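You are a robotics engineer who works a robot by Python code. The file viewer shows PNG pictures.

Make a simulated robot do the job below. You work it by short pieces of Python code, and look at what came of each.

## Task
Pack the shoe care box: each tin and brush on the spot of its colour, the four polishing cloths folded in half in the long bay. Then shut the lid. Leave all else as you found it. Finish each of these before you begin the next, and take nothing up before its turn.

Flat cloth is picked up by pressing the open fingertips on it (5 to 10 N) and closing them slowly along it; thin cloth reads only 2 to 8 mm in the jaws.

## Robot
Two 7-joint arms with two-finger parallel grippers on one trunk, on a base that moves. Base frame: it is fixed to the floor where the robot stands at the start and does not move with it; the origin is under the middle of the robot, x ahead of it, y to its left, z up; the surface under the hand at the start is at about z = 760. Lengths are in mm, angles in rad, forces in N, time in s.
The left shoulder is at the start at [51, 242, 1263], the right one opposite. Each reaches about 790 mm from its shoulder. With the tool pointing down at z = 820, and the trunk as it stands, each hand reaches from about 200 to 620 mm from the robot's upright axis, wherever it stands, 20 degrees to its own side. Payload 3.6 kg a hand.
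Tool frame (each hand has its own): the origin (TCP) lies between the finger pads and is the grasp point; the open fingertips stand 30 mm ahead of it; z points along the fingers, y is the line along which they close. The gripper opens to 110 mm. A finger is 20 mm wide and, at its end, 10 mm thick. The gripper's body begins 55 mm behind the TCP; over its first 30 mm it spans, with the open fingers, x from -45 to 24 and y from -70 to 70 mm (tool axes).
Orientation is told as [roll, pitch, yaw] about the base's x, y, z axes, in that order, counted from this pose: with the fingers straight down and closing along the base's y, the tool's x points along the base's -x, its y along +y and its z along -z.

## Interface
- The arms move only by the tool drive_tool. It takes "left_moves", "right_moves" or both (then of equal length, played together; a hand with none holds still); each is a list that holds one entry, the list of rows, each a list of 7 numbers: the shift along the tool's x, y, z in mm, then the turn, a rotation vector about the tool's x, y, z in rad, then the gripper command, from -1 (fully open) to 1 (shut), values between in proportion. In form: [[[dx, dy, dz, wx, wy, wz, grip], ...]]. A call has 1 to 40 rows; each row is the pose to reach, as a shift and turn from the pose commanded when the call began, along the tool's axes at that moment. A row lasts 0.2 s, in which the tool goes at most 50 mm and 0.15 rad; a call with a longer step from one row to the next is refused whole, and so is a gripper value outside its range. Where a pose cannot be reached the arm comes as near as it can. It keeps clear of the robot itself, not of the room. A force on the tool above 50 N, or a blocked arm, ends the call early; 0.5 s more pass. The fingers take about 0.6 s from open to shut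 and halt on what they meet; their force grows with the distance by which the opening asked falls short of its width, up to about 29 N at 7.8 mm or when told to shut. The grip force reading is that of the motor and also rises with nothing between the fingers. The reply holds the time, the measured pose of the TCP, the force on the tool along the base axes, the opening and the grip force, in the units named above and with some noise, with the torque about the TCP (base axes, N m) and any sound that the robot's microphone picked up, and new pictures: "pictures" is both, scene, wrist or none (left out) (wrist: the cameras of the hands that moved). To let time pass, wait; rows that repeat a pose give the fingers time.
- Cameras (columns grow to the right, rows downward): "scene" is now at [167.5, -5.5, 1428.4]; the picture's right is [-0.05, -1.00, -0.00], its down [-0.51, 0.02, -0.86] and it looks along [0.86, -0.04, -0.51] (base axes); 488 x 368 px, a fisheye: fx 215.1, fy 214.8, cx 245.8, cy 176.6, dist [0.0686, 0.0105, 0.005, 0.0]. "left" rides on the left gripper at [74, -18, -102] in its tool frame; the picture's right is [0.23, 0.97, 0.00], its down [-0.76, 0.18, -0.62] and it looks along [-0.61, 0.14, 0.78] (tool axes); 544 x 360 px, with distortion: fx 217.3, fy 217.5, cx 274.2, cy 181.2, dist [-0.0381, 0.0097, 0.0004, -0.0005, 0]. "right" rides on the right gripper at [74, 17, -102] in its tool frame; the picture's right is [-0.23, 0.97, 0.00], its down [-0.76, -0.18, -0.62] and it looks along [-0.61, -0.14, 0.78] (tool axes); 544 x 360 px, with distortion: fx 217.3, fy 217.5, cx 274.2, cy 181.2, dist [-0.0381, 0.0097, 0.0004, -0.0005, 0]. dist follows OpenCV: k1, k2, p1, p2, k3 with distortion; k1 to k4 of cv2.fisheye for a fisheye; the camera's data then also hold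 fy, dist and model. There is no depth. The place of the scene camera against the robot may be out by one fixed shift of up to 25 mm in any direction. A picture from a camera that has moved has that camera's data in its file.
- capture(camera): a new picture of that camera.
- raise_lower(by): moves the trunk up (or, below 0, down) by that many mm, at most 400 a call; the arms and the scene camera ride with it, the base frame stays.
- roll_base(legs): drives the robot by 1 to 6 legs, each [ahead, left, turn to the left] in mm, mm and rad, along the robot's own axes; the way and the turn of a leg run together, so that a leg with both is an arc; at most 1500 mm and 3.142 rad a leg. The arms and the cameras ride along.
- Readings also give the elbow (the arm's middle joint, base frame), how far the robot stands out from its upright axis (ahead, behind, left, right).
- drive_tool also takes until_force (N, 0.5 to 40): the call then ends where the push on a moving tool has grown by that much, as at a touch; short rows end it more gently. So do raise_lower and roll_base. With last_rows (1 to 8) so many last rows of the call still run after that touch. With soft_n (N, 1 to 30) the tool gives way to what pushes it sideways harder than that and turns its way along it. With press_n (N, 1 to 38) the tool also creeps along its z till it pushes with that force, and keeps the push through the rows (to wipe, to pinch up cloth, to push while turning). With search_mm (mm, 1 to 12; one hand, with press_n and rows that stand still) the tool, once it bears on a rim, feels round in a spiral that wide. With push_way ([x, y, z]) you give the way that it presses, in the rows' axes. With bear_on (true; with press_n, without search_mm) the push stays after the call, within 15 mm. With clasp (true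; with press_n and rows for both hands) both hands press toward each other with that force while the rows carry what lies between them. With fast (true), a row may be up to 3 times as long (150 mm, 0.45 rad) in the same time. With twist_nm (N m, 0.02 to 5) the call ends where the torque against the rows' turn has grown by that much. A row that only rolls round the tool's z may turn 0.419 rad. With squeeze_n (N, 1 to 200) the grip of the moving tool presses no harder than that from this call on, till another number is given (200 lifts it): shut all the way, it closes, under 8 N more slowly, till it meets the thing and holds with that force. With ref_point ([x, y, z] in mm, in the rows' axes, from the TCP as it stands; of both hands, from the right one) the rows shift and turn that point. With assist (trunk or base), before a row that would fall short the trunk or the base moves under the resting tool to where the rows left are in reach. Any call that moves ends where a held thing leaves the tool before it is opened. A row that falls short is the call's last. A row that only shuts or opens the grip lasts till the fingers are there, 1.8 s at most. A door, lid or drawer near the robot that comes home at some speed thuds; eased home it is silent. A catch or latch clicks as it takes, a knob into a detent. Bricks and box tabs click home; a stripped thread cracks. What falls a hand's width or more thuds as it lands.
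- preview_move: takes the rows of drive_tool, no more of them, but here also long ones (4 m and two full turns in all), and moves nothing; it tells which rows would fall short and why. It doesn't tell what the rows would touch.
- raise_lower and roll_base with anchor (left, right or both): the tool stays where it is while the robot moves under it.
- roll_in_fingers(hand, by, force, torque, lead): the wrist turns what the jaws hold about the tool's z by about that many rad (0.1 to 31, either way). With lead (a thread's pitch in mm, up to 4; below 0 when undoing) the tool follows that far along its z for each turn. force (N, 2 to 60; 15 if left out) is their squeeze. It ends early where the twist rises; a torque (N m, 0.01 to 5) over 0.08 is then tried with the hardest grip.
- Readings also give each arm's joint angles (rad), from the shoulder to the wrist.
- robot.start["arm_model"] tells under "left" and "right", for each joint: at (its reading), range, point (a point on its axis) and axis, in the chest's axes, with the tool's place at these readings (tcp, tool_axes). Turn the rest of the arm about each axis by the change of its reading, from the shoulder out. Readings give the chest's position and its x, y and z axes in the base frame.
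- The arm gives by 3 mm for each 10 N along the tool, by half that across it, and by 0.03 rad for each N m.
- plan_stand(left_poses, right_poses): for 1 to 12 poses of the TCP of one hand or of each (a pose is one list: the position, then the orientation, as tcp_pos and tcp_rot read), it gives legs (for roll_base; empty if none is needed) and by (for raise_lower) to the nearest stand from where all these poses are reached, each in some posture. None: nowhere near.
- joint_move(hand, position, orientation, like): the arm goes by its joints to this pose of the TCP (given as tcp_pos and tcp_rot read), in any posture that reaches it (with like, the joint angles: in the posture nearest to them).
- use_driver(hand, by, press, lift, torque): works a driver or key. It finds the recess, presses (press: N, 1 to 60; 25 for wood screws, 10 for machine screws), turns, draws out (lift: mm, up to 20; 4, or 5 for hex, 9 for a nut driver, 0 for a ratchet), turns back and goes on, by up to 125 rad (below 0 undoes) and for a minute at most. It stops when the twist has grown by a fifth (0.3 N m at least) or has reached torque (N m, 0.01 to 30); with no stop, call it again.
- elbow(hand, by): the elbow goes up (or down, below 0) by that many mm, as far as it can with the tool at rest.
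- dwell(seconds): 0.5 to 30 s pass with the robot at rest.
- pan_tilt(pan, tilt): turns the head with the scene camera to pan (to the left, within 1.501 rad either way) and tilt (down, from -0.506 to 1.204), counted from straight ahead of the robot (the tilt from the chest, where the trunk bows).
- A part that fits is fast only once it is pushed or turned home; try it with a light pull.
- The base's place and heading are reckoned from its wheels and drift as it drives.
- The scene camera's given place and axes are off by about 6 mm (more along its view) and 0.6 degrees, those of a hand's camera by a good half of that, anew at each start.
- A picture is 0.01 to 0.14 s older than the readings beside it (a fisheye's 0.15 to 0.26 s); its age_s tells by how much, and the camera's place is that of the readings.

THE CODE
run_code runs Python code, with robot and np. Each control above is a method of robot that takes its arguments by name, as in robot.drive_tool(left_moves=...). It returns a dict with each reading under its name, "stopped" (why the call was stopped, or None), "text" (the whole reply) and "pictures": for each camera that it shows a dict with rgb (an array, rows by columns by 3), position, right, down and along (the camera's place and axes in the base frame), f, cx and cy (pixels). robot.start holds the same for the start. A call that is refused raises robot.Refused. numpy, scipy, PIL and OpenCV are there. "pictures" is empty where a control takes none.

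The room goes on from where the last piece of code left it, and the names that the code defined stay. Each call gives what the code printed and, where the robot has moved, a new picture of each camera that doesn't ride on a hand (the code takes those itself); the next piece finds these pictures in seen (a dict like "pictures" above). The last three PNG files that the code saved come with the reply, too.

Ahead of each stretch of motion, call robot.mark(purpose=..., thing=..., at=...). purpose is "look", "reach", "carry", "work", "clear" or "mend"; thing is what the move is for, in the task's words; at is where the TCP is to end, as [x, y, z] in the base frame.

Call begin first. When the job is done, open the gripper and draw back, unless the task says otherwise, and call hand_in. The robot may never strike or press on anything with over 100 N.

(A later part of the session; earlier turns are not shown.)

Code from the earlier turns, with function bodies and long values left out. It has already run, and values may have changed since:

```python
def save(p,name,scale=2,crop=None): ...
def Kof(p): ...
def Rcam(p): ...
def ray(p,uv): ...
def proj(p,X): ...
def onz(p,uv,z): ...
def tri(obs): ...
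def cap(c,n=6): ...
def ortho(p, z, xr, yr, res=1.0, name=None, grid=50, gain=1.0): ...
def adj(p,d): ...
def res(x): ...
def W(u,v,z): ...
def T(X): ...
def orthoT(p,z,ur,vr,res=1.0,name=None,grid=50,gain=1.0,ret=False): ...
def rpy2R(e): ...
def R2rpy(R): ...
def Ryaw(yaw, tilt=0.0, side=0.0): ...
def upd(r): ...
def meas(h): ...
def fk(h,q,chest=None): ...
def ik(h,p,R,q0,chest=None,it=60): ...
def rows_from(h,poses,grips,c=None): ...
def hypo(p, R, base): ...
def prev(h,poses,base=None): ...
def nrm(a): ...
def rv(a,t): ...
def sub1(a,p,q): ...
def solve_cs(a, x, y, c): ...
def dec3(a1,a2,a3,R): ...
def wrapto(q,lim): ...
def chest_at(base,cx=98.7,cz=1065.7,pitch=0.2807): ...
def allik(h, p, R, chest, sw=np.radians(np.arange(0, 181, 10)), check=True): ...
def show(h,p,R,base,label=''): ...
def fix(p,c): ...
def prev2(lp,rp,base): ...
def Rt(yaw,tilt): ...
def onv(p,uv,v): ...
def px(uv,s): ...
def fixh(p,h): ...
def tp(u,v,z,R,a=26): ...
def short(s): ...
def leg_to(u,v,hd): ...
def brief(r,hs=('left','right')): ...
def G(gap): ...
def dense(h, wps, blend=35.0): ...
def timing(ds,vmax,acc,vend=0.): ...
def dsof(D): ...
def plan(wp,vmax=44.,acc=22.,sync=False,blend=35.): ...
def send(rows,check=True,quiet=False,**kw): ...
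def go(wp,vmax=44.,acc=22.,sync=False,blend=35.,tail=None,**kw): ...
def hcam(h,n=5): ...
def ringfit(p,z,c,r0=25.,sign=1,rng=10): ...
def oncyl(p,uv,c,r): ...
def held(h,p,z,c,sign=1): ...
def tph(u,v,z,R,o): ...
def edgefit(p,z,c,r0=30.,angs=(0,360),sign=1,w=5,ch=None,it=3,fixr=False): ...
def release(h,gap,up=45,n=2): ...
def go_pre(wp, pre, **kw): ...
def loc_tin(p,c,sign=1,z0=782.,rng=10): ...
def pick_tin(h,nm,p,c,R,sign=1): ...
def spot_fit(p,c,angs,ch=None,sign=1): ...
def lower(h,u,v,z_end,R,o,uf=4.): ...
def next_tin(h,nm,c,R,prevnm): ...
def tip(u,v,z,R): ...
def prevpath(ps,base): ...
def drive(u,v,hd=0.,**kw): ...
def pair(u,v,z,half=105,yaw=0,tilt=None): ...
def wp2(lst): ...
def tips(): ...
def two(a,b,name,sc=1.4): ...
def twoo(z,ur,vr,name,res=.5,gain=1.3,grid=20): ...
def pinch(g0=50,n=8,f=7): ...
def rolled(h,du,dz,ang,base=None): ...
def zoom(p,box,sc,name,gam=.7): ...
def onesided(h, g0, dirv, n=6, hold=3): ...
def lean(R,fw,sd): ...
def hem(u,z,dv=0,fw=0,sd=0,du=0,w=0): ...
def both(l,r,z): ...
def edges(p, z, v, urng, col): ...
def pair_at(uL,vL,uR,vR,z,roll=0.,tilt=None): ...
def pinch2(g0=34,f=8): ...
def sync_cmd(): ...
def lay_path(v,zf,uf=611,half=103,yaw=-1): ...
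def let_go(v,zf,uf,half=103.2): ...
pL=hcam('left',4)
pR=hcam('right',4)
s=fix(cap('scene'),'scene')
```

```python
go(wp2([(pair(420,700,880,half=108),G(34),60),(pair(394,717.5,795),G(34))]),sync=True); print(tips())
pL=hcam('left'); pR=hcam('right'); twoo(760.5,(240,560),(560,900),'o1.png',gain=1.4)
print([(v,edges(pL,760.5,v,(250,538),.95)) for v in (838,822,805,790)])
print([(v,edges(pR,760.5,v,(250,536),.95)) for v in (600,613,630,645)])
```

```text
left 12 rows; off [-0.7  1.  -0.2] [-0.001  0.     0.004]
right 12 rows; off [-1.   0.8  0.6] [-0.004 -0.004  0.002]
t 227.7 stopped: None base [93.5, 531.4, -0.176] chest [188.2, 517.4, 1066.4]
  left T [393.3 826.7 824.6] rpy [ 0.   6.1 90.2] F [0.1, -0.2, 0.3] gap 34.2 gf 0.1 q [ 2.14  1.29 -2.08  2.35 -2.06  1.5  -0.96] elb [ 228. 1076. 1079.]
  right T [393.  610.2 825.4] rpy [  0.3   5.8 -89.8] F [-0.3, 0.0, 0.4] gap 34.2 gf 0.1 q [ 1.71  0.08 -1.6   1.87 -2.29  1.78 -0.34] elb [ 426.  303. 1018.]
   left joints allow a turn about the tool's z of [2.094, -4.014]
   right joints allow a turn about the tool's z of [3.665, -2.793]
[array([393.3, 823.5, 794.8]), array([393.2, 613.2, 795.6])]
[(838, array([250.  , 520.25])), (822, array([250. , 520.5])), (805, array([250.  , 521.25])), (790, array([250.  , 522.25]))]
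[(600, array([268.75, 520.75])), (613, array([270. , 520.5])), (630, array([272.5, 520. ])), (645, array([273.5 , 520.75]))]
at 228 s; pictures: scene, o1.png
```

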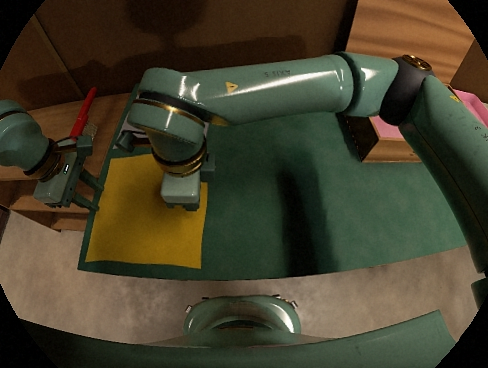

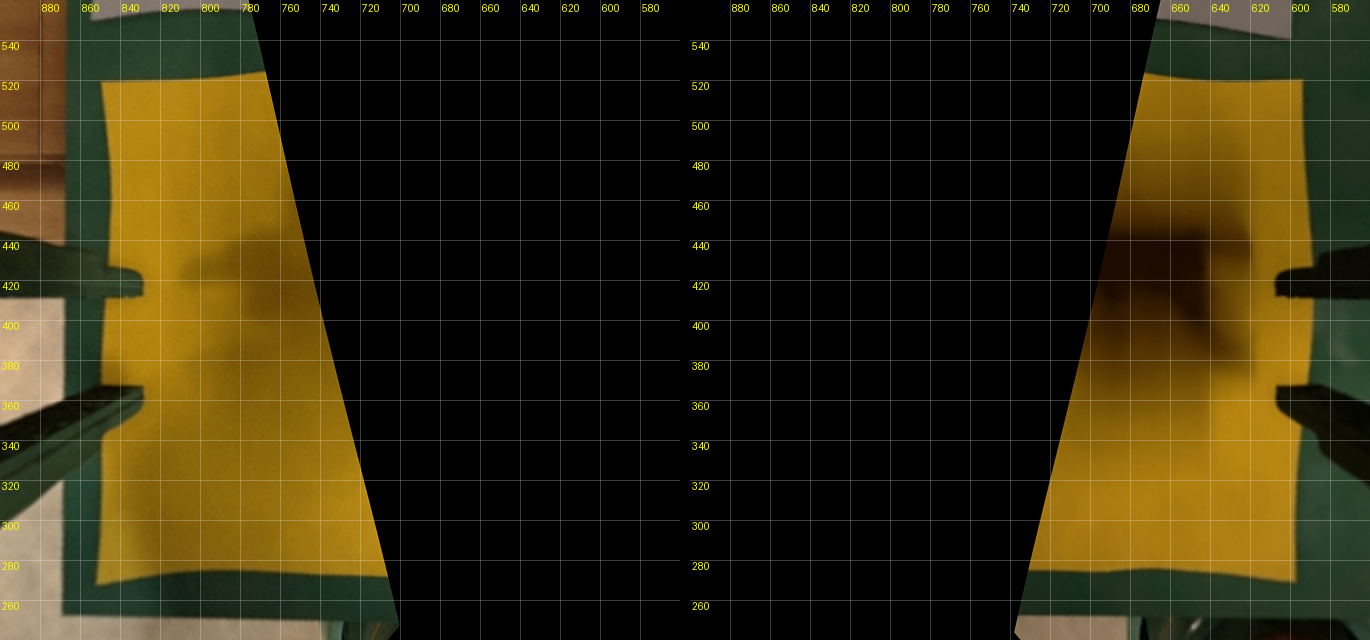

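```python
go(wp2([(pair_at(394,822,393.6,614.5,766,roll=.7),G(34))]),sync=True,vmax=20,acc=14)
robot.mark(purpose='work',thing='yellow cloth',at=list(pair(378,718,763)[0][0]))
r=pinch2(); tp_=tips(); print(tp_)
pL=hcam('left',3); pR=hcam('right',3); two(pL,pR,'hands.png'); twoo(760.5,(240,560),(560,900),'o1.png',gain=1.4)
eL=edges(pL,760.5,803,(258,538),.95); eR=edges(pR,760.5,635,(258,536),.95); print(eL,eL-tp_[0][0],eR,eR-tp_[1][0])
```

```text
left 3 rows; off [-0.2  1.2  0.4] [ 0.     0.002 -0.002]
right 3 rows; off [-0.3  0.4  0.3] [-0.003  0.004  0.002]
t 228.9 stopped: None base [93.5, 531.4, -0.176] chest [188.9, 517.4, 1064.9]
  left T [394.2 826.3 796.2] rpy [ 0.8  6.  89.8] F [0.1, -0.2, 0.4] gap 34.2 gf 0.1 q [ 2.12  1.25 -2.16  2.32 -2.07  1.4  -0.93] elb [ 239. 1072. 1076.]
  right T [393.7 611.7 796.1] rpy [ -0.9   5.8 -90.1] F [0.3, 0.1, 0.0] gap 34.2 gf 0.1 q [ 1.66  0.07 -1.64  1.83 -2.31  1.74 -0.34] elb [423. 305. 999.]
   left joints allow a turn about the tool's z of [2.094, -4.014]
   right joints allow a turn about the tool's z of [3.665, -2.793]
left 14 rows; off [ 1.8 -0.2 -2.6] [ 0.    -0.007 -0.004]
right 14 rows; off [ 1.8  1.1 -2.3] [ 0.006 -0.01  -0.001]
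t 232.1 stopped: None base [93.5, 531.4, -0.176] chest [188.9, 517.1, 1064.9]
  left T [379.2 824.9 793.2] rpy [ 0.3  5.9 89.7] F [4.4, -0.9, 6.7] gap 2.2 gf 28.8 q [ 2.11  1.29 -2.17  2.37 -2.12  1.41 -0.9 ] elb [ 230. 1075. 1072.]
  right T [378.7 612.5 793.5] rpy [ -0.2   6.4 -90.2] F [4.5, 0.2, 8.2] gap 2.2 gf 29.0 q [ 1.65  0.07 -1.65  1.89 -2.35  1.73 -0.28] elb [422. 306. 995.]
   left_mean force [4.53, -0.79, 8.08]
   right_mean force [4.64, -0.6, 7.88]
   left joints allow a turn about the tool's z of [2.094, -4.014]
   right joints allow a turn about the tool's z of [3.665, -2.967]
[array([379. , 821.9, 763.4]), array([378.7, 615.9, 763.7])]
[274.25 491.5 ] [-104.75  112.5 ] [275.  492.5] [-103.7  113.8]
at 232 s; pictures: scene, hands.png, o1.png
```

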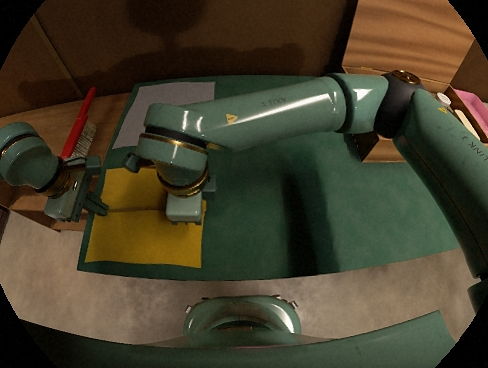

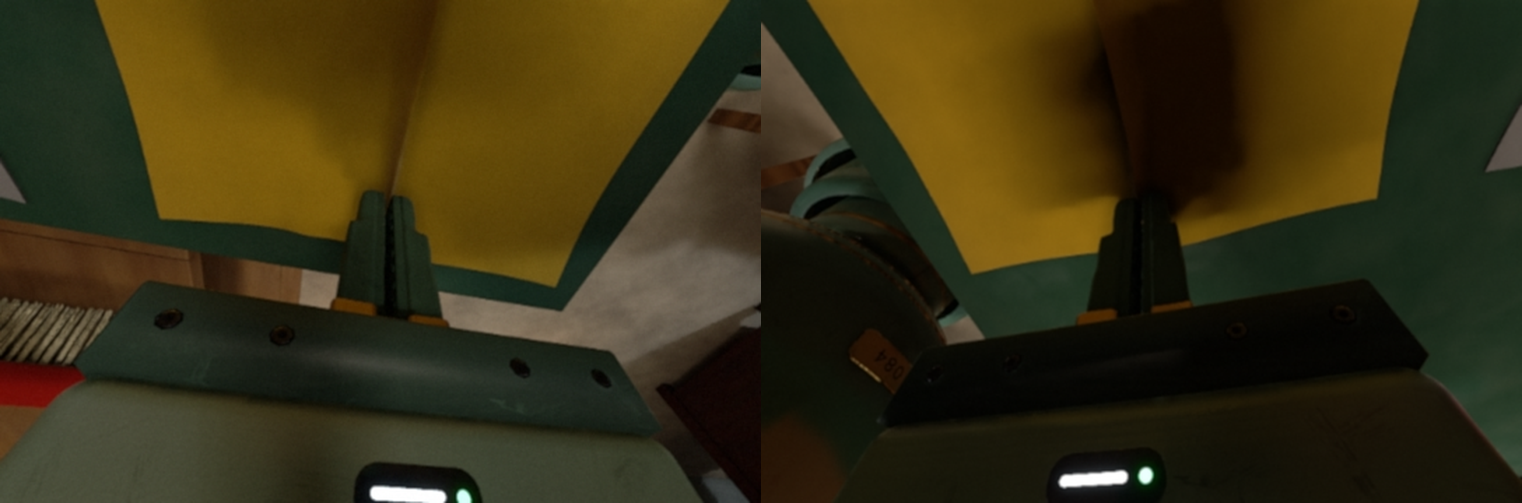

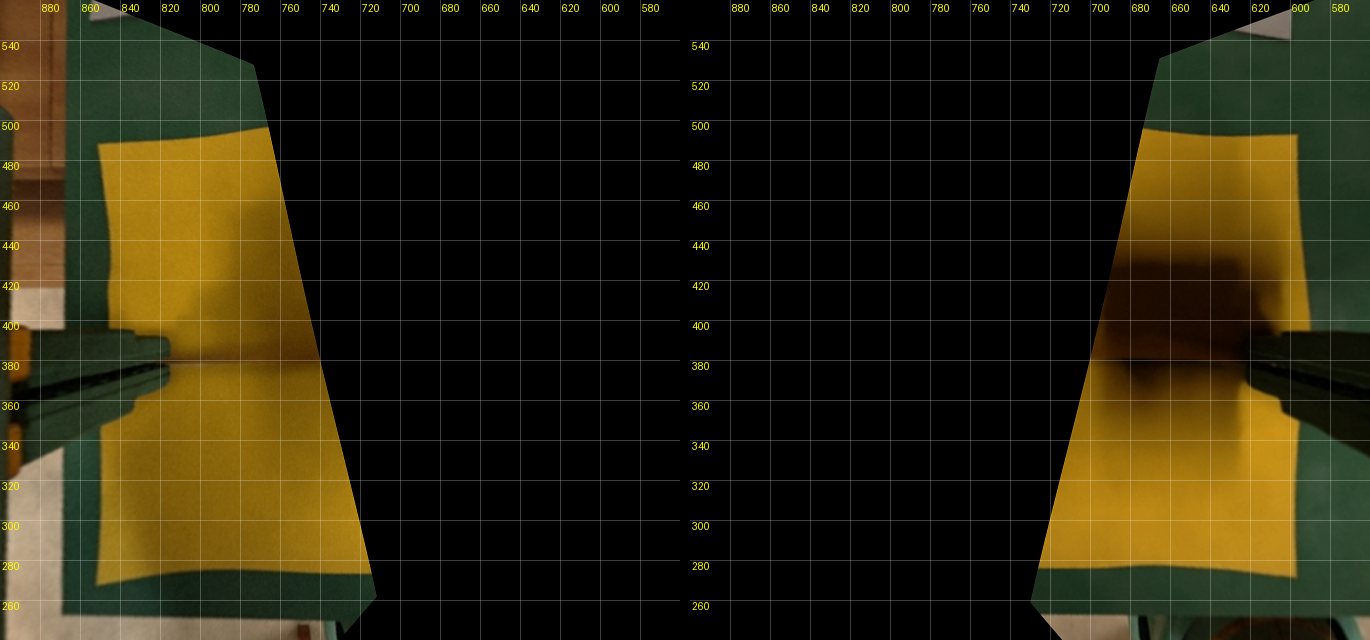

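```python
hf=np.linalg.norm(tp_[0][:2]-tp_[1][:2])/2; print(hf)
robot.mark(purpose='carry',thing='yellow cloth',at=list(pair(612,77,808)[0][0]))
go(wp2([(pair(381,718.9,895,half=hf),1.0,45),(pair(437,370,897,half=hf),1.0)]),sync=True,vmax=36,acc=12); sync_cmd(); print(tips())
drive(-3,247)
pL=hcam('left',3); pR=hcam('right',3); twoo(848,(400,680),(-130,280),'o1.png',res=.6,gain=1.6)
s=fix(cap('scene',3),'scene'); save(s,'scene.png',4,(190,20,440,210)); print(tips())
```

```text
103.00010922324306
left 17 rows; off [ 0.2  0.9 -3.3] [-0.002  0.007  0.005]
right 17 rows; off [-0.6  0.6 -0.8] [-0.007  0.009 -0.   ]
t 236.7 stopped: None base [93.5, 531.4, -0.176] chest [188.5, 517.2, 1065.5]
  left T [437.2 477.  923.5] rpy [ 0.4  6.2 90.4] F [0.1, -0.1, 0.2] gap 2.2 gf 28.9 q [ 2.17  0.1  -1.73  1.74 -1.72  1.54 -0.42] elb [ 416.  784. 1154.]
  right T [436.4 264.4 926. ] rpy [ -0.5   5.5 -90.1] F [-0.2, 0.5, 0.2] gap 2.2 gf 29.4 q [ 1.97  1.18 -1.51  2.18 -2.02  1.96 -1.21] elb [ 258.   21. 1079.]
   left joints allow a turn about the tool's z of [2.443, -3.491]
   right joints allow a turn about the tool's z of [4.712, -1.745]
[array([437. , 473.8, 893.7]), array([436.1, 267.3, 896.1])]
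t 239.0 stopped: None base [32.8, 243.8, -0.168] chest [134.8, 229.7, 1065.6]
  left T [433.5 185.7 923.7] rpy [ 0.4  6.2 90.5] F [-0.1, -0.2, 0.4] gap 2.2 gf 28.6 q [ 2.17  0.1  -1.73  1.74 -1.72  1.54 -0.42] elb [ 413.  492. 1154.]
  right T [433.  -27.2 926. ] rpy [ -0.5   5.5 -89.9] F [-0.3, 0.7, 0.8] gap 2.2 gf 29.0 q [ 1.97  1.18 -1.51  2.18 -2.02  1.96 -1.21] elb [ 255. -271. 1079.]
base T [ -8.919 245.835   0.   ] 0.11459155902616475
[array([433.3, 182.5, 893.9]), array([432.7, -24.4, 896.1])]
at 239 s; pictures: scene, o1.png, scene.png
```

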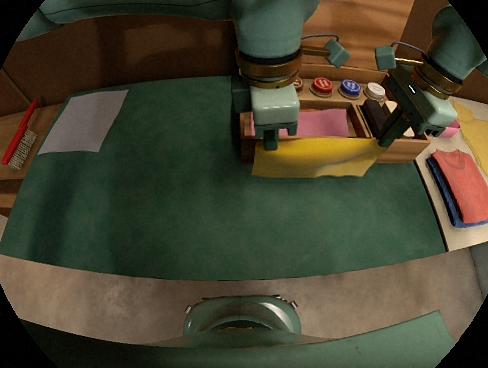

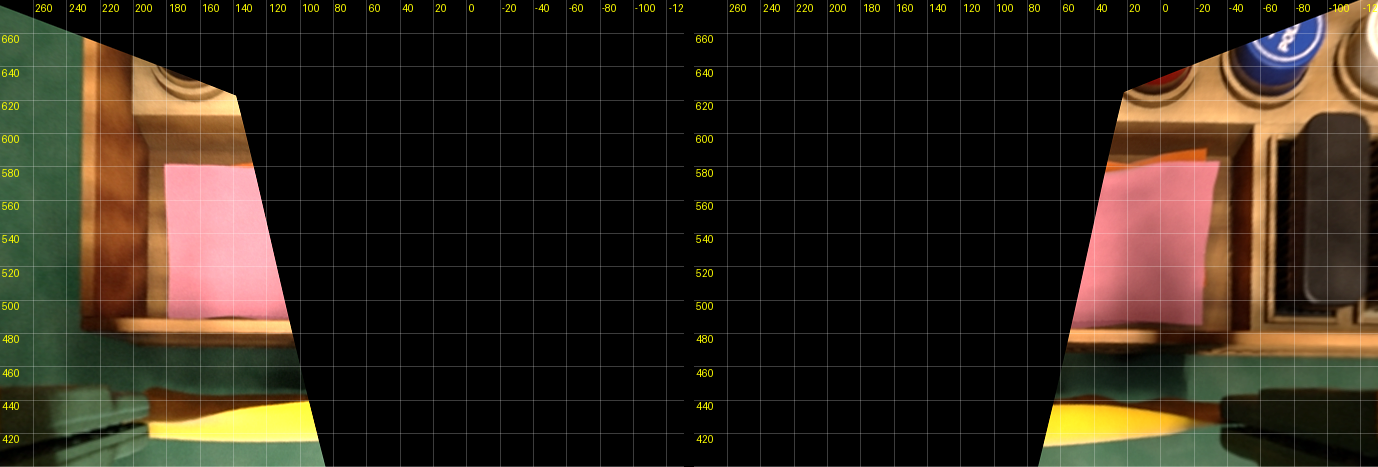

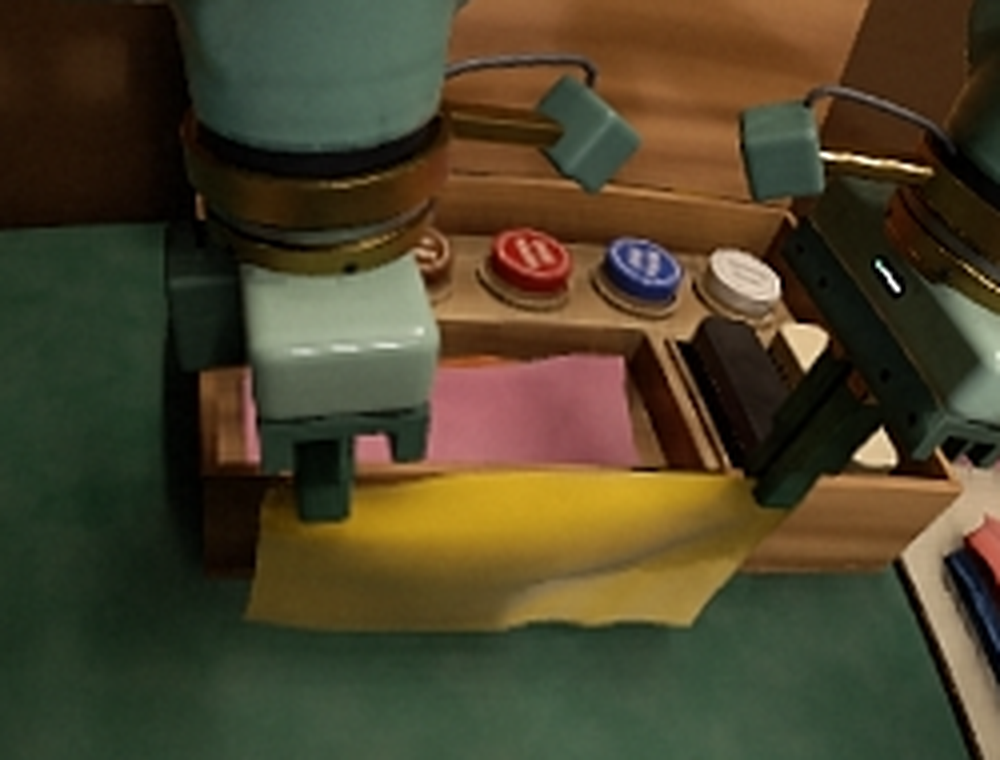

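```python
r=go(lay_path(73.5,807,609,103.3,-1.3),sync=True,vmax=18,acc=10); print(tips())
pL=hcam('left',3); pR=hcam('right',3); two(pL,pR,'hands.png'); twoo(783,(460,680),(-100,260),'o1.png',res=.5,gain=1.4)
```

```text
left 14 rows; off [-0.4 -1.6  0.2] [0.    0.002 0.001]
right 14 rows; off [ 0.3  0.  -0. ] [-0.004 -0.002 -0.001]
t 243.0 stopped: None base [32.8, 244.1, -0.168] chest [135.0, 229.7, 1065.6]
  left T [611.  178.3 837. ] rpy [ 0.1  6.  88.8] F [0.0, 0.0, 0.0] gap 2.2 gf 28.8 q [ 1.92 -0.18 -1.89  0.77 -1.67  1.56 -1.15] elb [ 415.  407. 1071.]
  right T [606.9 -32.9 836.8] rpy [  0.2   5.8 -91.3] F [-0.2, 0.3, 0.4] gap 2.2 gf 28.9 q [ 1.79  0.78 -1.58  1.4  -2.06  1.74 -1.48] elb [ 353. -193. 1045.]
   left joints allow a turn about the tool's z of [1.745, -4.189]
   right joints allow a turn about the tool's z of [4.887, -1.571]
[array([610.9, 175.2, 807.2]), array([607.1, -29.9, 807. ])]
at 243 s; pictures: scene, hands.png, o1.png
```

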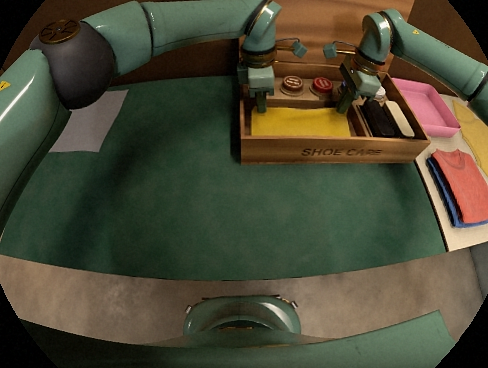

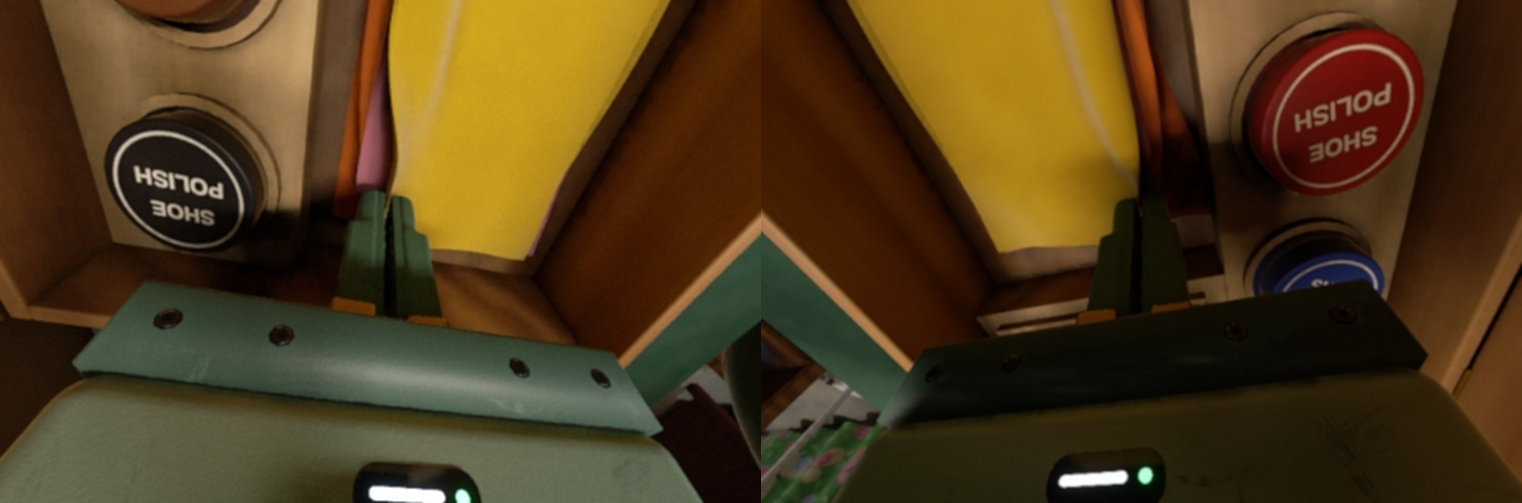

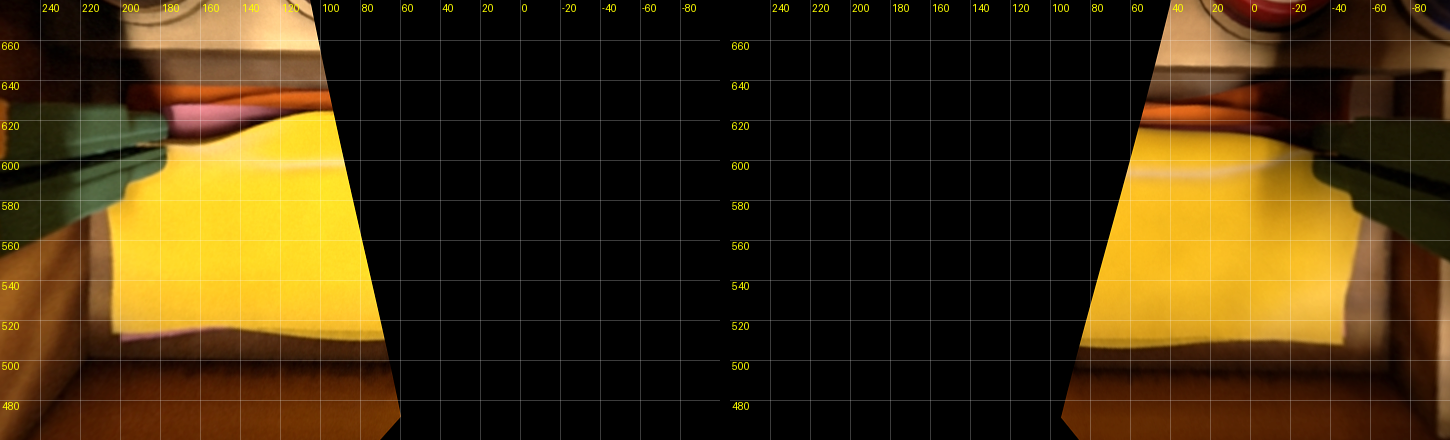

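```python
robot.mark(purpose='clear',thing='yellow cloth',at=list(pair(570,84,895)[0][0]))
r=let_go(73.5,807,609); print(tips())
pL=hcam('left',3); pR=hcam('right',3); twoo(785,(460,680),(-100,260),'o2.png',res=.5,gain=1.1)
robot.mark(purpose='reach',thing='grey cloth',at=list(pair(678,716,763)[0][0]))
drive(0,660)
s=fix(cap('scene'),'scene'); orthoT(s,759,(500,850),(540,920),0.5,'o1.png',grid=20,gain=1.3)
```

```text
left 9 rows; off [-0.  -1.4  0.5] [-0.002  0.    -0.002]
right 9 rows; off [-0.4 -0.4 -0. ] [-0.001 -0.005 -0.001]
t 245.5 stopped: None base [32.8, 244.1, -0.168] chest [135.1, 229.7, 1065.5]
  left T [571.9 191.4 925.3] rpy [ 0.   6.1 88.9] F [0.3, -0.1, 0.2] gap 34.2 gf 0.1 q [ 2.12 -0.02 -1.83  1.12 -1.65  1.63 -1.  ] elb [ 415.  455. 1137.]
  right T [567.7 -26.2 924.8] rpy [  0.3   6.  -91. ] F [0.0, -0.3, -0.1] gap 34.4 gf 0.1 q [ 1.97  0.88 -1.57  1.6  -2.04  1.93 -1.44] elb [ 332. -215. 1087.]
   left joints allow a turn about the tool's z of [1.92, -4.014]
   right joints allow a turn about the tool's z of [4.887, -1.571]
[array([571.8, 188.2, 895.5]), array([567.9, -23.1, 895. ])]
t 248.4 stopped: None base [115.4, 658.2, -0.184] chest [214.9, 637.7, 1065.5]
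  left T [581.  602.9 925.3] rpy [ 0.   6.1 88.2] F [-0.1, 0.4, 0.5] gap 34.2 gf 0.1 q [ 2.12 -0.02 -1.83  1.12 -1.65  1.63 -1.  ] elb [ 426.  867. 1137.]
  right T [575.1 385.5 925.2] rpy [  0.3   5.9 -91.6] F [0.1, 0.3, 0.5] gap 34.4 gf 0.0 q [ 1.97  0.88 -1.57  1.6  -2.04  1.93 -1.45] elb [ 338.  199. 1087.]
base T [  2.381 668.236   0.   ] -0.8021409131831516
at 248 s; pictures: scene, o2.png, o1.png
```

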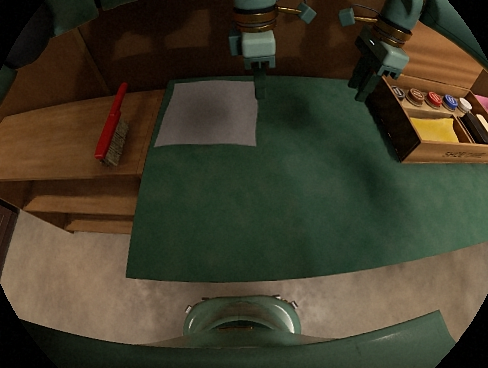

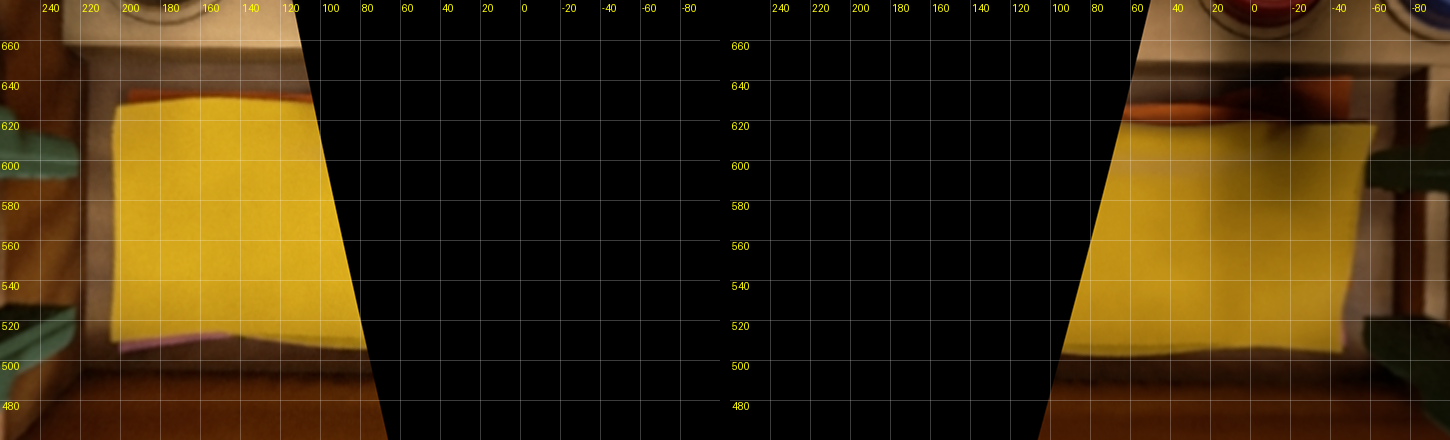

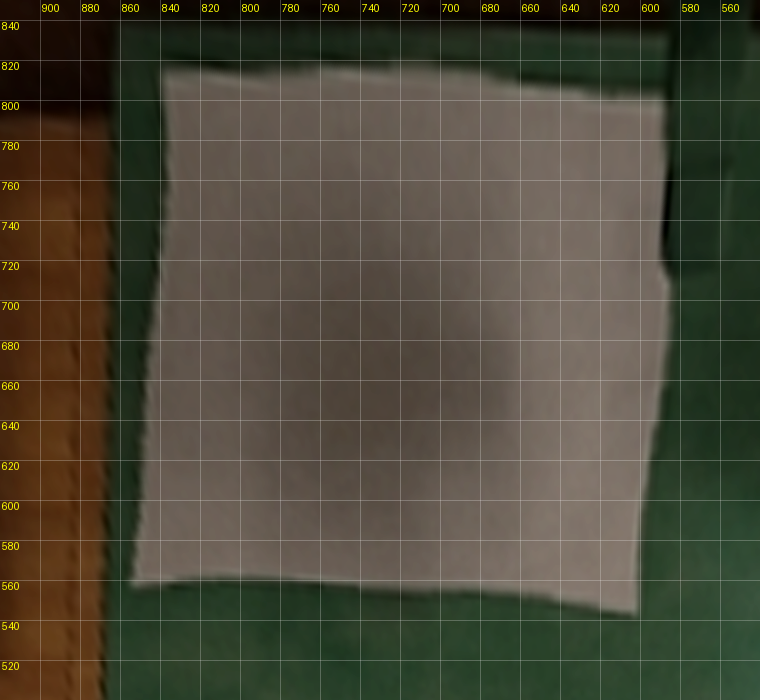

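```python
go(wp2([(pair(625,705,885,half=108,yaw=-2.5),G(34),40),(pair_at(681,821,668,610,795),G(34))]),sync=True); print(tips())
pL=hcam('left'); pR=hcam('right'); twoo(760.5,(520,840),(550,890),'o1.png',gain=1.6)
print([(v,edges(pL,760.5,v,(535,822),.9)) for v in (833,820,805,790)])
print([(v,edges(pR,760.5,v,(530,818),.9)) for v in (600,612,630,645)])
```

```text
left 10 rows; off [ 0.2 -0.2 -0. ] [ 0.002 -0.     0.005]
right 10 rows; off [-0.2 -0.1  0.3] [-0.002 -0.002 -0.001]
t 250.9 stopped: None base [115.3, 657.9, -0.184] chest [214.8, 637.3, 1065.5]
  left T [681.4 824.  824.8] rpy [ 0.   5.9 86.7] F [0.1, 0.2, 0.5] gap 34.2 gf 0.0 q [ 1.93  0.32 -1.94  0.94 -1.66  1.53 -1.52] elb [ 430.  975. 1073.]
  right T [667.6 606.8 825.1] rpy [  0.1   5.9 -93.6] F [-0.1, 0.0, 0.4] gap 34.4 gf 0.0 q [ 1.77  0.1  -1.58  0.84 -2.07  1.72 -1.31] elb [ 432.  417. 1036.]
   left joints allow a turn about the tool's z of [1.396, -4.538]
   right joints allow a turn about the tool's z of [4.538, -1.745]
[array([681.2, 820.9, 795. ]), array([667.8, 609.9, 795.3])]
[(833, array([558.  , 810.25])), (820, array([559.25, 809.75])), (805, array([560.  , 809.25])), (790, array([559.75, 809.25]))]
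[(600, array([541.25, 794.25])), (612, array([543.75, 795.  ])), (630, array([547.  , 797.25])), (645, array([549.5 , 799.25]))]
at 251 s; pictures: scene, o1.png
```

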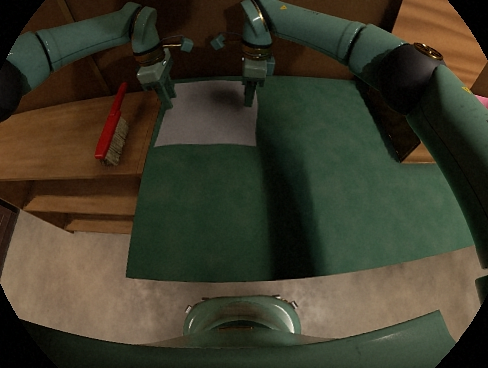

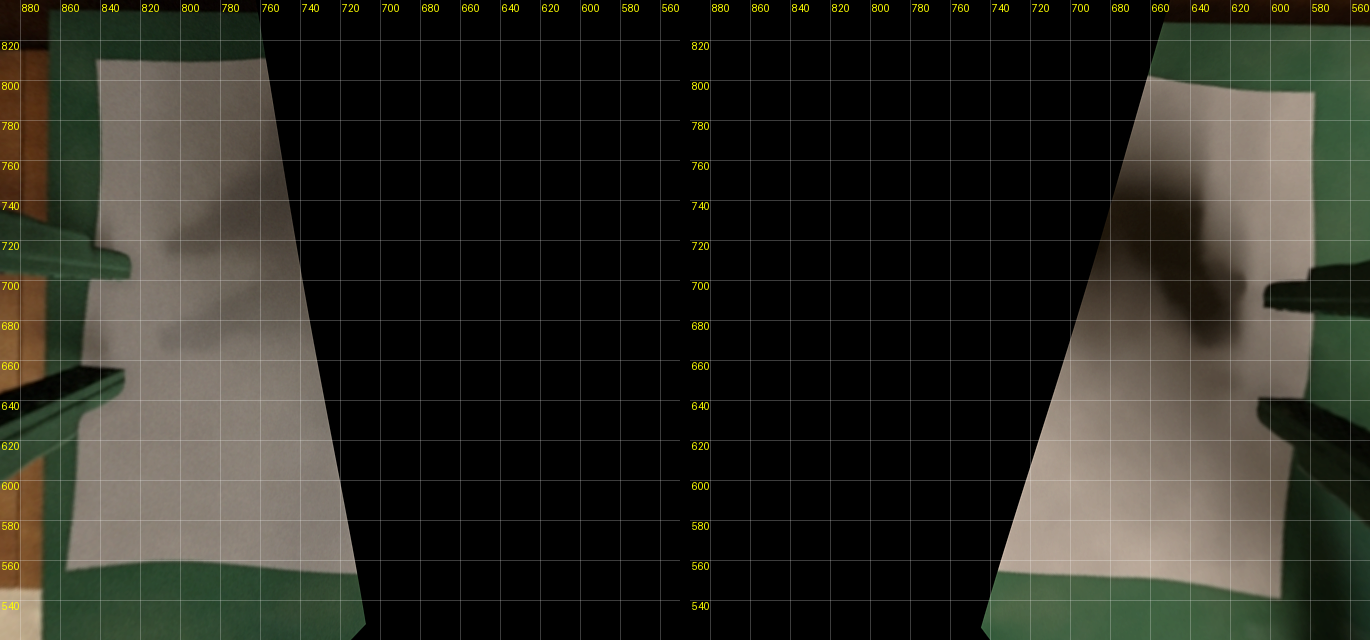

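```python
go(wp2([(pair_at(682,821,667.2,608.5,767.5,roll=.7),G(34))]),sync=True,vmax=20,acc=14)
robot.mark(purpose='work',thing='grey cloth',at=list(pair(660,716,764)[0][0]))
r=pinch2(); tp_=tips(); print(tp_)
pL=hcam('left',3); pR=hcam('right',3); two(pL,pR,'hands.png'); twoo(760.5,(520,840),(550,890),'o1.png',gain=1.6)
eL=edges(pL,760.5,803,(535,822),.9); eR=edges(pR,760.5,630,(530,818),.9); print(eL,eL-tp_[0][0],eR,eR-tp_[1][0])
```

```text
left 3 rows; off [ 0.3 -0.7  0.4] [ 0.001 -0.004  0.003]
right 3 rows; off [ 0.5 -0.6 -0.2] [-0.002 -0.001 -0.002]
t 251.9 stopped: None base [115.3, 657.9, -0.184] chest [215.0, 637.2, 1065.5]
  left T [682.8 823.4 797.7] rpy [ 0.5  5.9 86.2] F [0.1, 0.0, 0.6] gap 34.2 gf 0.1 q [ 1.87  0.29 -1.94  0.88 -1.65  1.5  -1.55] elb [ 433.  966. 1056.]
  right T [667.8 604.7 797.1] rpy [ -0.6   5.9 -94.1] F [0.0, -0.2, 0.2] gap 34.4 gf 0.0 q [ 1.72  0.08 -1.59  0.79 -2.06  1.67 -1.31] elb [ 431.  423. 1020.]
   left joints allow a turn about the tool's z of [1.396, -4.538]
   right joints allow a turn about the tool's z of [4.538, -1.745]
left 14 rows; off [ 1.3 -1.9 -1.3] [-0.004 -0.007 -0.002]
right 14 rows; off [ 1.9 -0.3 -1.9] [ 0.002 -0.013  0.002]
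t 255.4 stopped: None base [115.3, 657.9, -0.184] chest [214.4, 636.8, 1065.7]
  left T [666.9 823.4 796. ] rpy [ 0.2  6.1 85.9] F [3.9, -2.6, 6.0] gap 2.2 gf 29.4 q [ 1.89  0.36 -1.94  1.02 -1.67  1.46 -1.46] elb [ 428.  986. 1060.]
  right T [652.2 606.2 795.4] rpy [  0.    6.3 -93.9] F [2.4, -0.8, 9.3] gap 2.2 gf 28.8 q [ 1.72  0.15 -1.59  0.95 -2.08  1.65 -1.22] elb [ 429.  401. 1018.]
   left_mean force [3.79, -2.72, 8.0]
   right_mean force [4.36, -0.43, 7.34]
   left joints allow a turn about the tool's z of [1.396, -4.538]
   right joints allow a turn about the tool's z of [4.363, -1.745]
[array([666.6, 820.2, 766.2]), array([652.5, 609.5, 765.6])]
[560.25 778.75] [-106.35  112.15] [548.25 768.75] [-104.25  116.25]
at 255 s; pictures: scene, hands.png, o1.png
```

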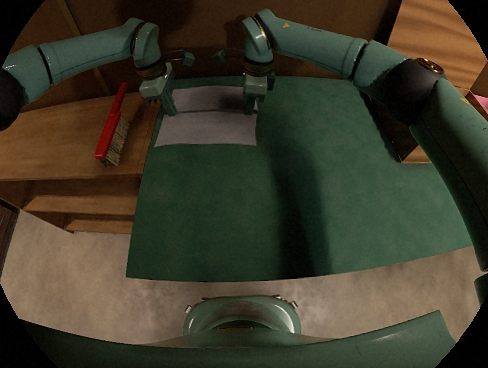

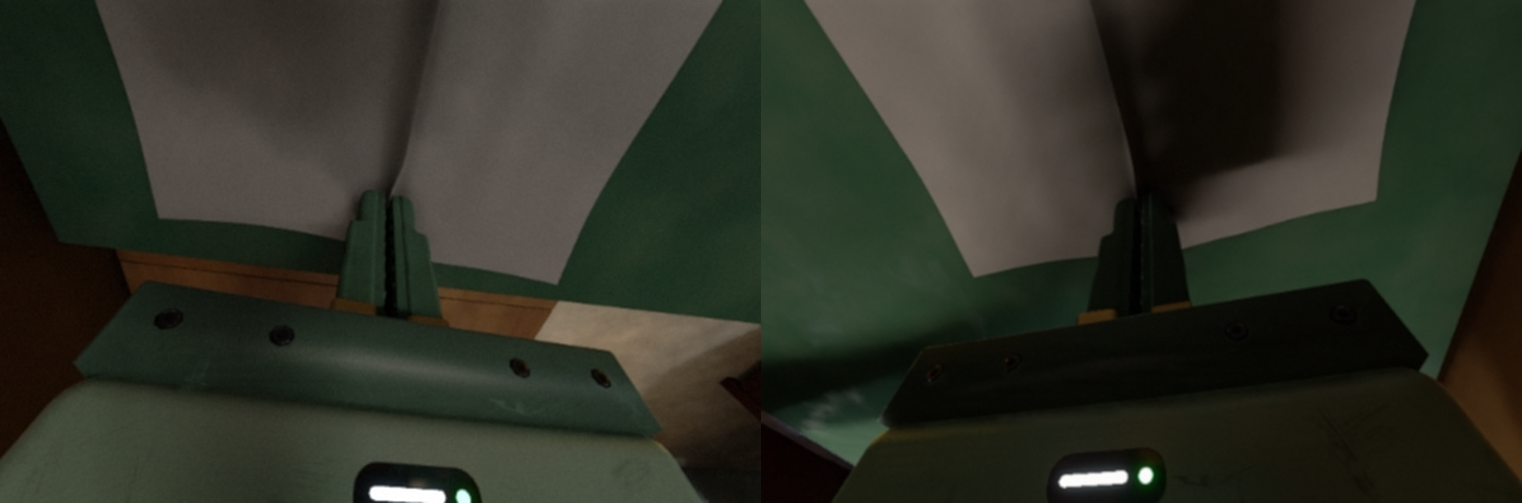

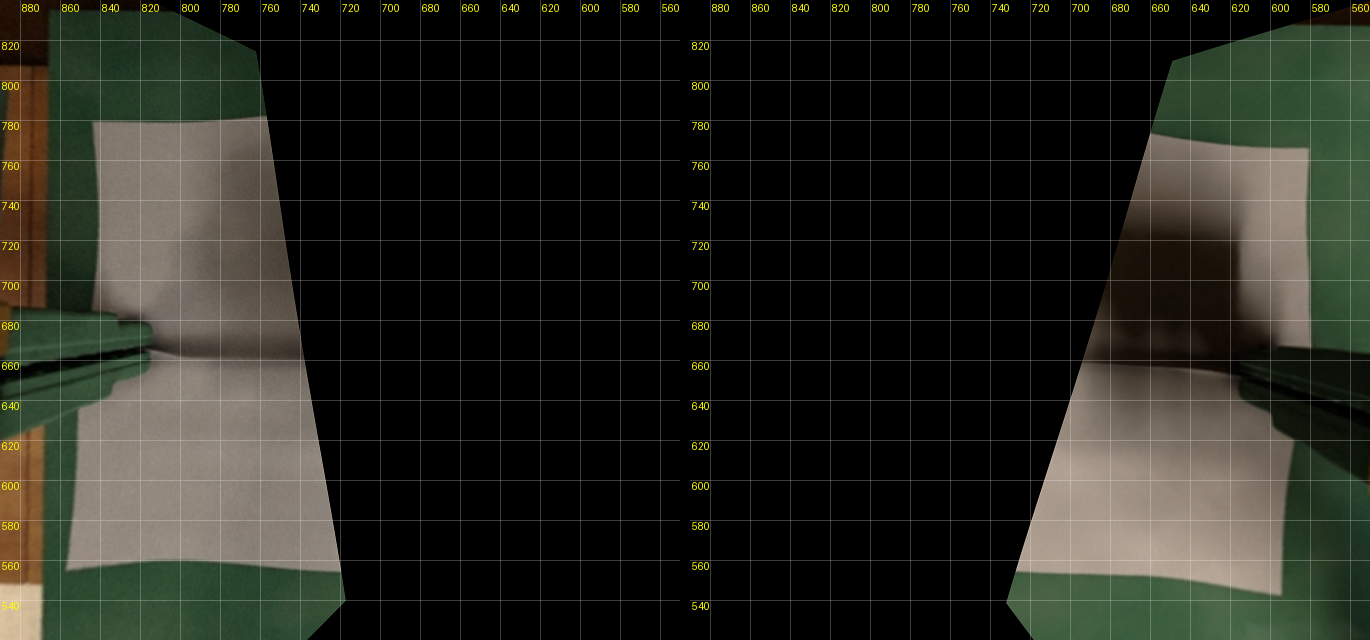

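```python
hf=np.linalg.norm(tp_[0][:2]-tp_[1][:2])/2; print(hf)
robot.mark(purpose='carry',thing='grey cloth',at=list(pair(612,74,813)[0][0]))
go(wp2([(pair(659,714.8,893,half=hf-.5,yaw=-3.5),1.0,45),(pair(440,495,898,half=hf-2,yaw=-.8),1.0)]),sync=True,vmax=36,acc=12); sync_cmd(); print(tips())
drive(-3,240)
pL=hcam('left',3); pR=hcam('right',3); twoo(848,(400,680),(-130,280),'o1.png',res=.6,gain=1.6)
s=fix(cap('scene',3),'scene'); save(s,'scene.png',4,(190,20,440,210)); print(tips())
```

```text
105.58562875694781
left 15 rows; off [-0.5 -0.1 -2.7] [ 0.003  0.007 -0.001]
right 15 rows; off [-1.   1.8 -1.1] [-0.001  0.012 -0.   ]
t 259.3 stopped: None base [115.3, 657.9, -0.184] chest [215.1, 637.0, 1065.0]
  left T [441.  601.6 925.1] rpy [ 0.4  5.9 89.2] F [0.2, 0.1, 0.4] gap 2.2 gf 28.7 q [ 2.17  0.11 -1.72  1.75 -1.73  1.55 -0.44] elb [ 425.  908. 1153.]
  right T [437.5 390.  926.7] rpy [ -0.7   5.8 -90.9] F [-0.1, -0.2, 0.3] gap 2.2 gf 29.0 q [ 1.99  1.18 -1.53  2.19 -2.    1.95 -1.18] elb [ 262.  144. 1081.]
   left joints allow a turn about the tool's z of [2.443, -3.491]
   right joints allow a turn about the tool's z of [4.712, -1.745]
[array([440.7, 598.5, 895.3]), array([437.2, 393.1, 896.9])]
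t 262.8 stopped: None base [42.4, 237.4, -0.174] chest [139.4, 215.2, 1065.1]
  left T [438.3 174.7 925. ] rpy [ 0.4  5.8 89.4] F [0.2, -0.2, 0.3] gap 2.2 gf 29.4 q [ 2.17  0.11 -1.72  1.75 -1.73  1.55 -0.44] elb [ 421.  481. 1153.]
  right T [436.1 -36.3 926.3] rpy [ -0.7   5.8 -90.6] F [0.5, 0.0, 0.1] gap 2.2 gf 29.3 q [ 1.99  1.17 -1.53  2.19 -2.    1.95 -1.17] elb [ 263. -283. 1081.]
base T [  1.625 241.151   0.   ] -0.2291831180523279
[array([438. , 171.6, 895.2]), array([435.8, -33.3, 896.5])]
at 263 s; pictures: scene, o1.png, scene.png
```

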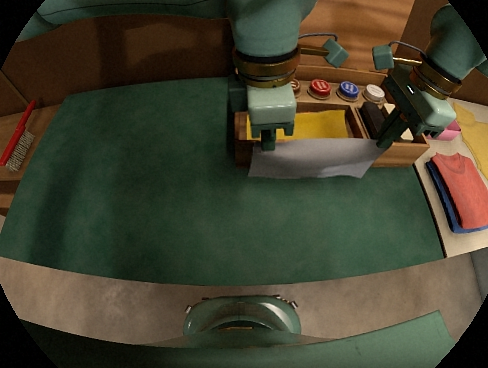

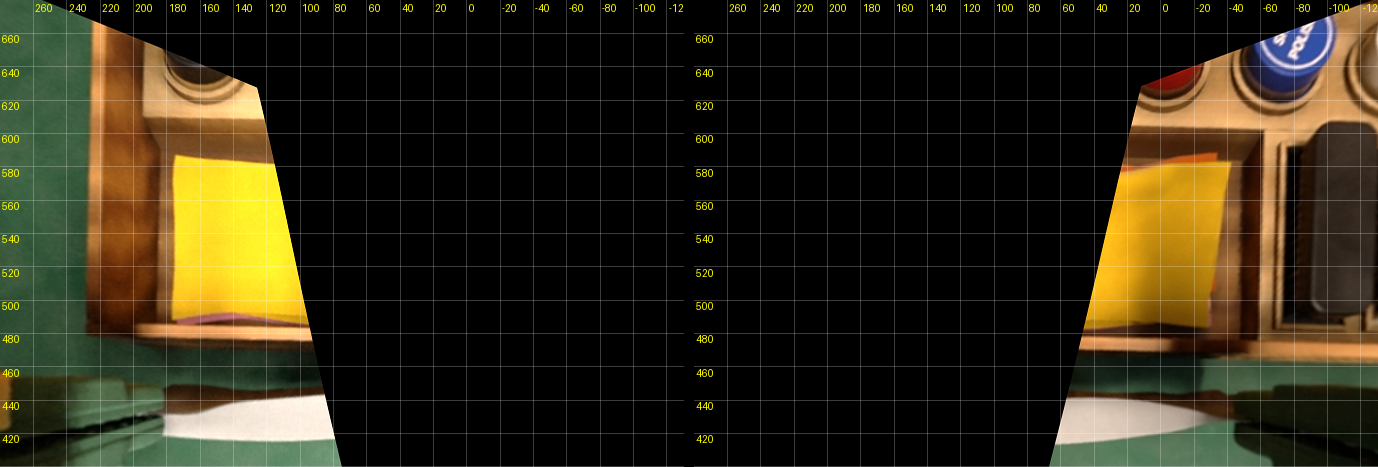

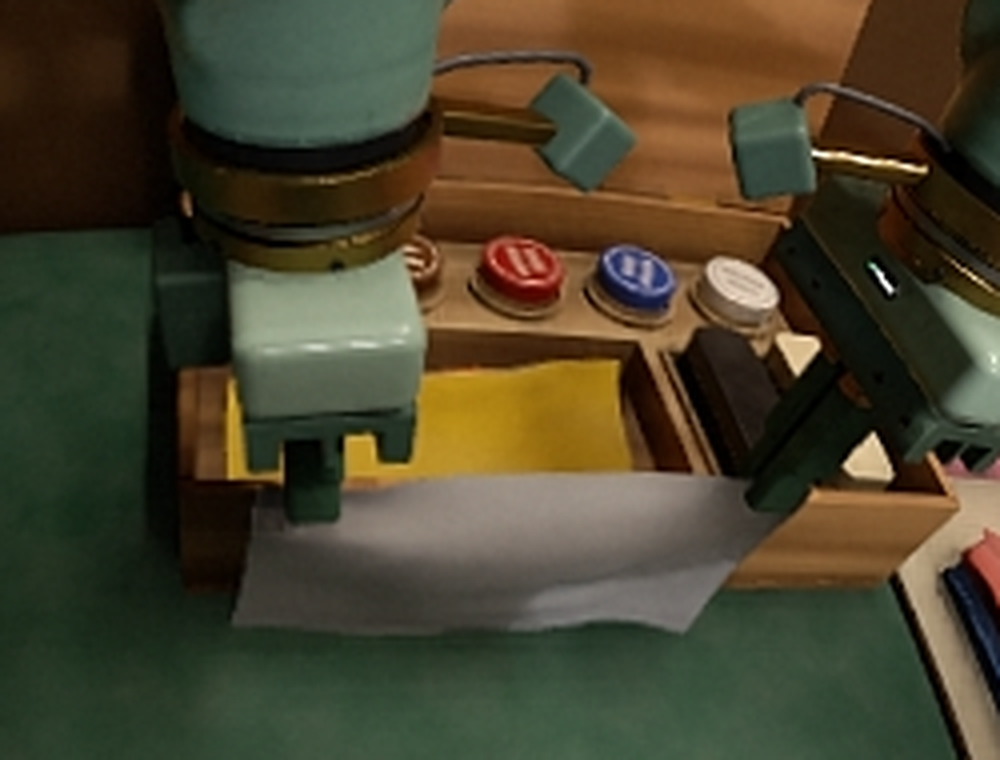

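```python
r=go(lay_path(68.5,813,606,103.6,-2.1),sync=True,vmax=18,acc=10); print(tips())
pL=hcam('left',3); pR=hcam('right',3); two(pL,pR,'hands.png'); twoo(787,(460,680),(-100,260),'o1.png',res=.5,gain=1.4)
```

```text
left 13 rows; off [-0.1  0.9  0.2] [-0.003  0.001 -0.001]
right 13 rows; off [-0.6 -0.   0.4] [-0.005 -0.001  0.006]
t 266.6 stopped: None base [42.4, 237.7, -0.174] chest [139.6, 215.9, 1064.7]
  left T [609.8 176.1 843. ] rpy [ 0.   6.2 87.8] F [-0.1, 0.0, 0.3] gap 2.2 gf 28.7 q [ 1.94 -0.1  -1.87  0.92 -1.69  1.54 -1.09] elb [ 428.  418. 1079.]
  right T [601.5 -38.2 843.2] rpy [  0.1   5.7 -91.7] F [0.1, 0.0, 0.3] gap 2.2 gf 28.7 q [ 1.81  0.8  -1.6   1.46 -2.05  1.74 -1.42] elb [ 355. -210. 1050.]
   left joints allow a turn about the tool's z of [1.92, -4.189]
   right joints allow a turn about the tool's z of [4.712, -1.571]
[array([609.7, 172.9, 813.2]), array([601.7, -35.2, 813.3])]
at 267 s; pictures: scene, hands.png, o1.png
```

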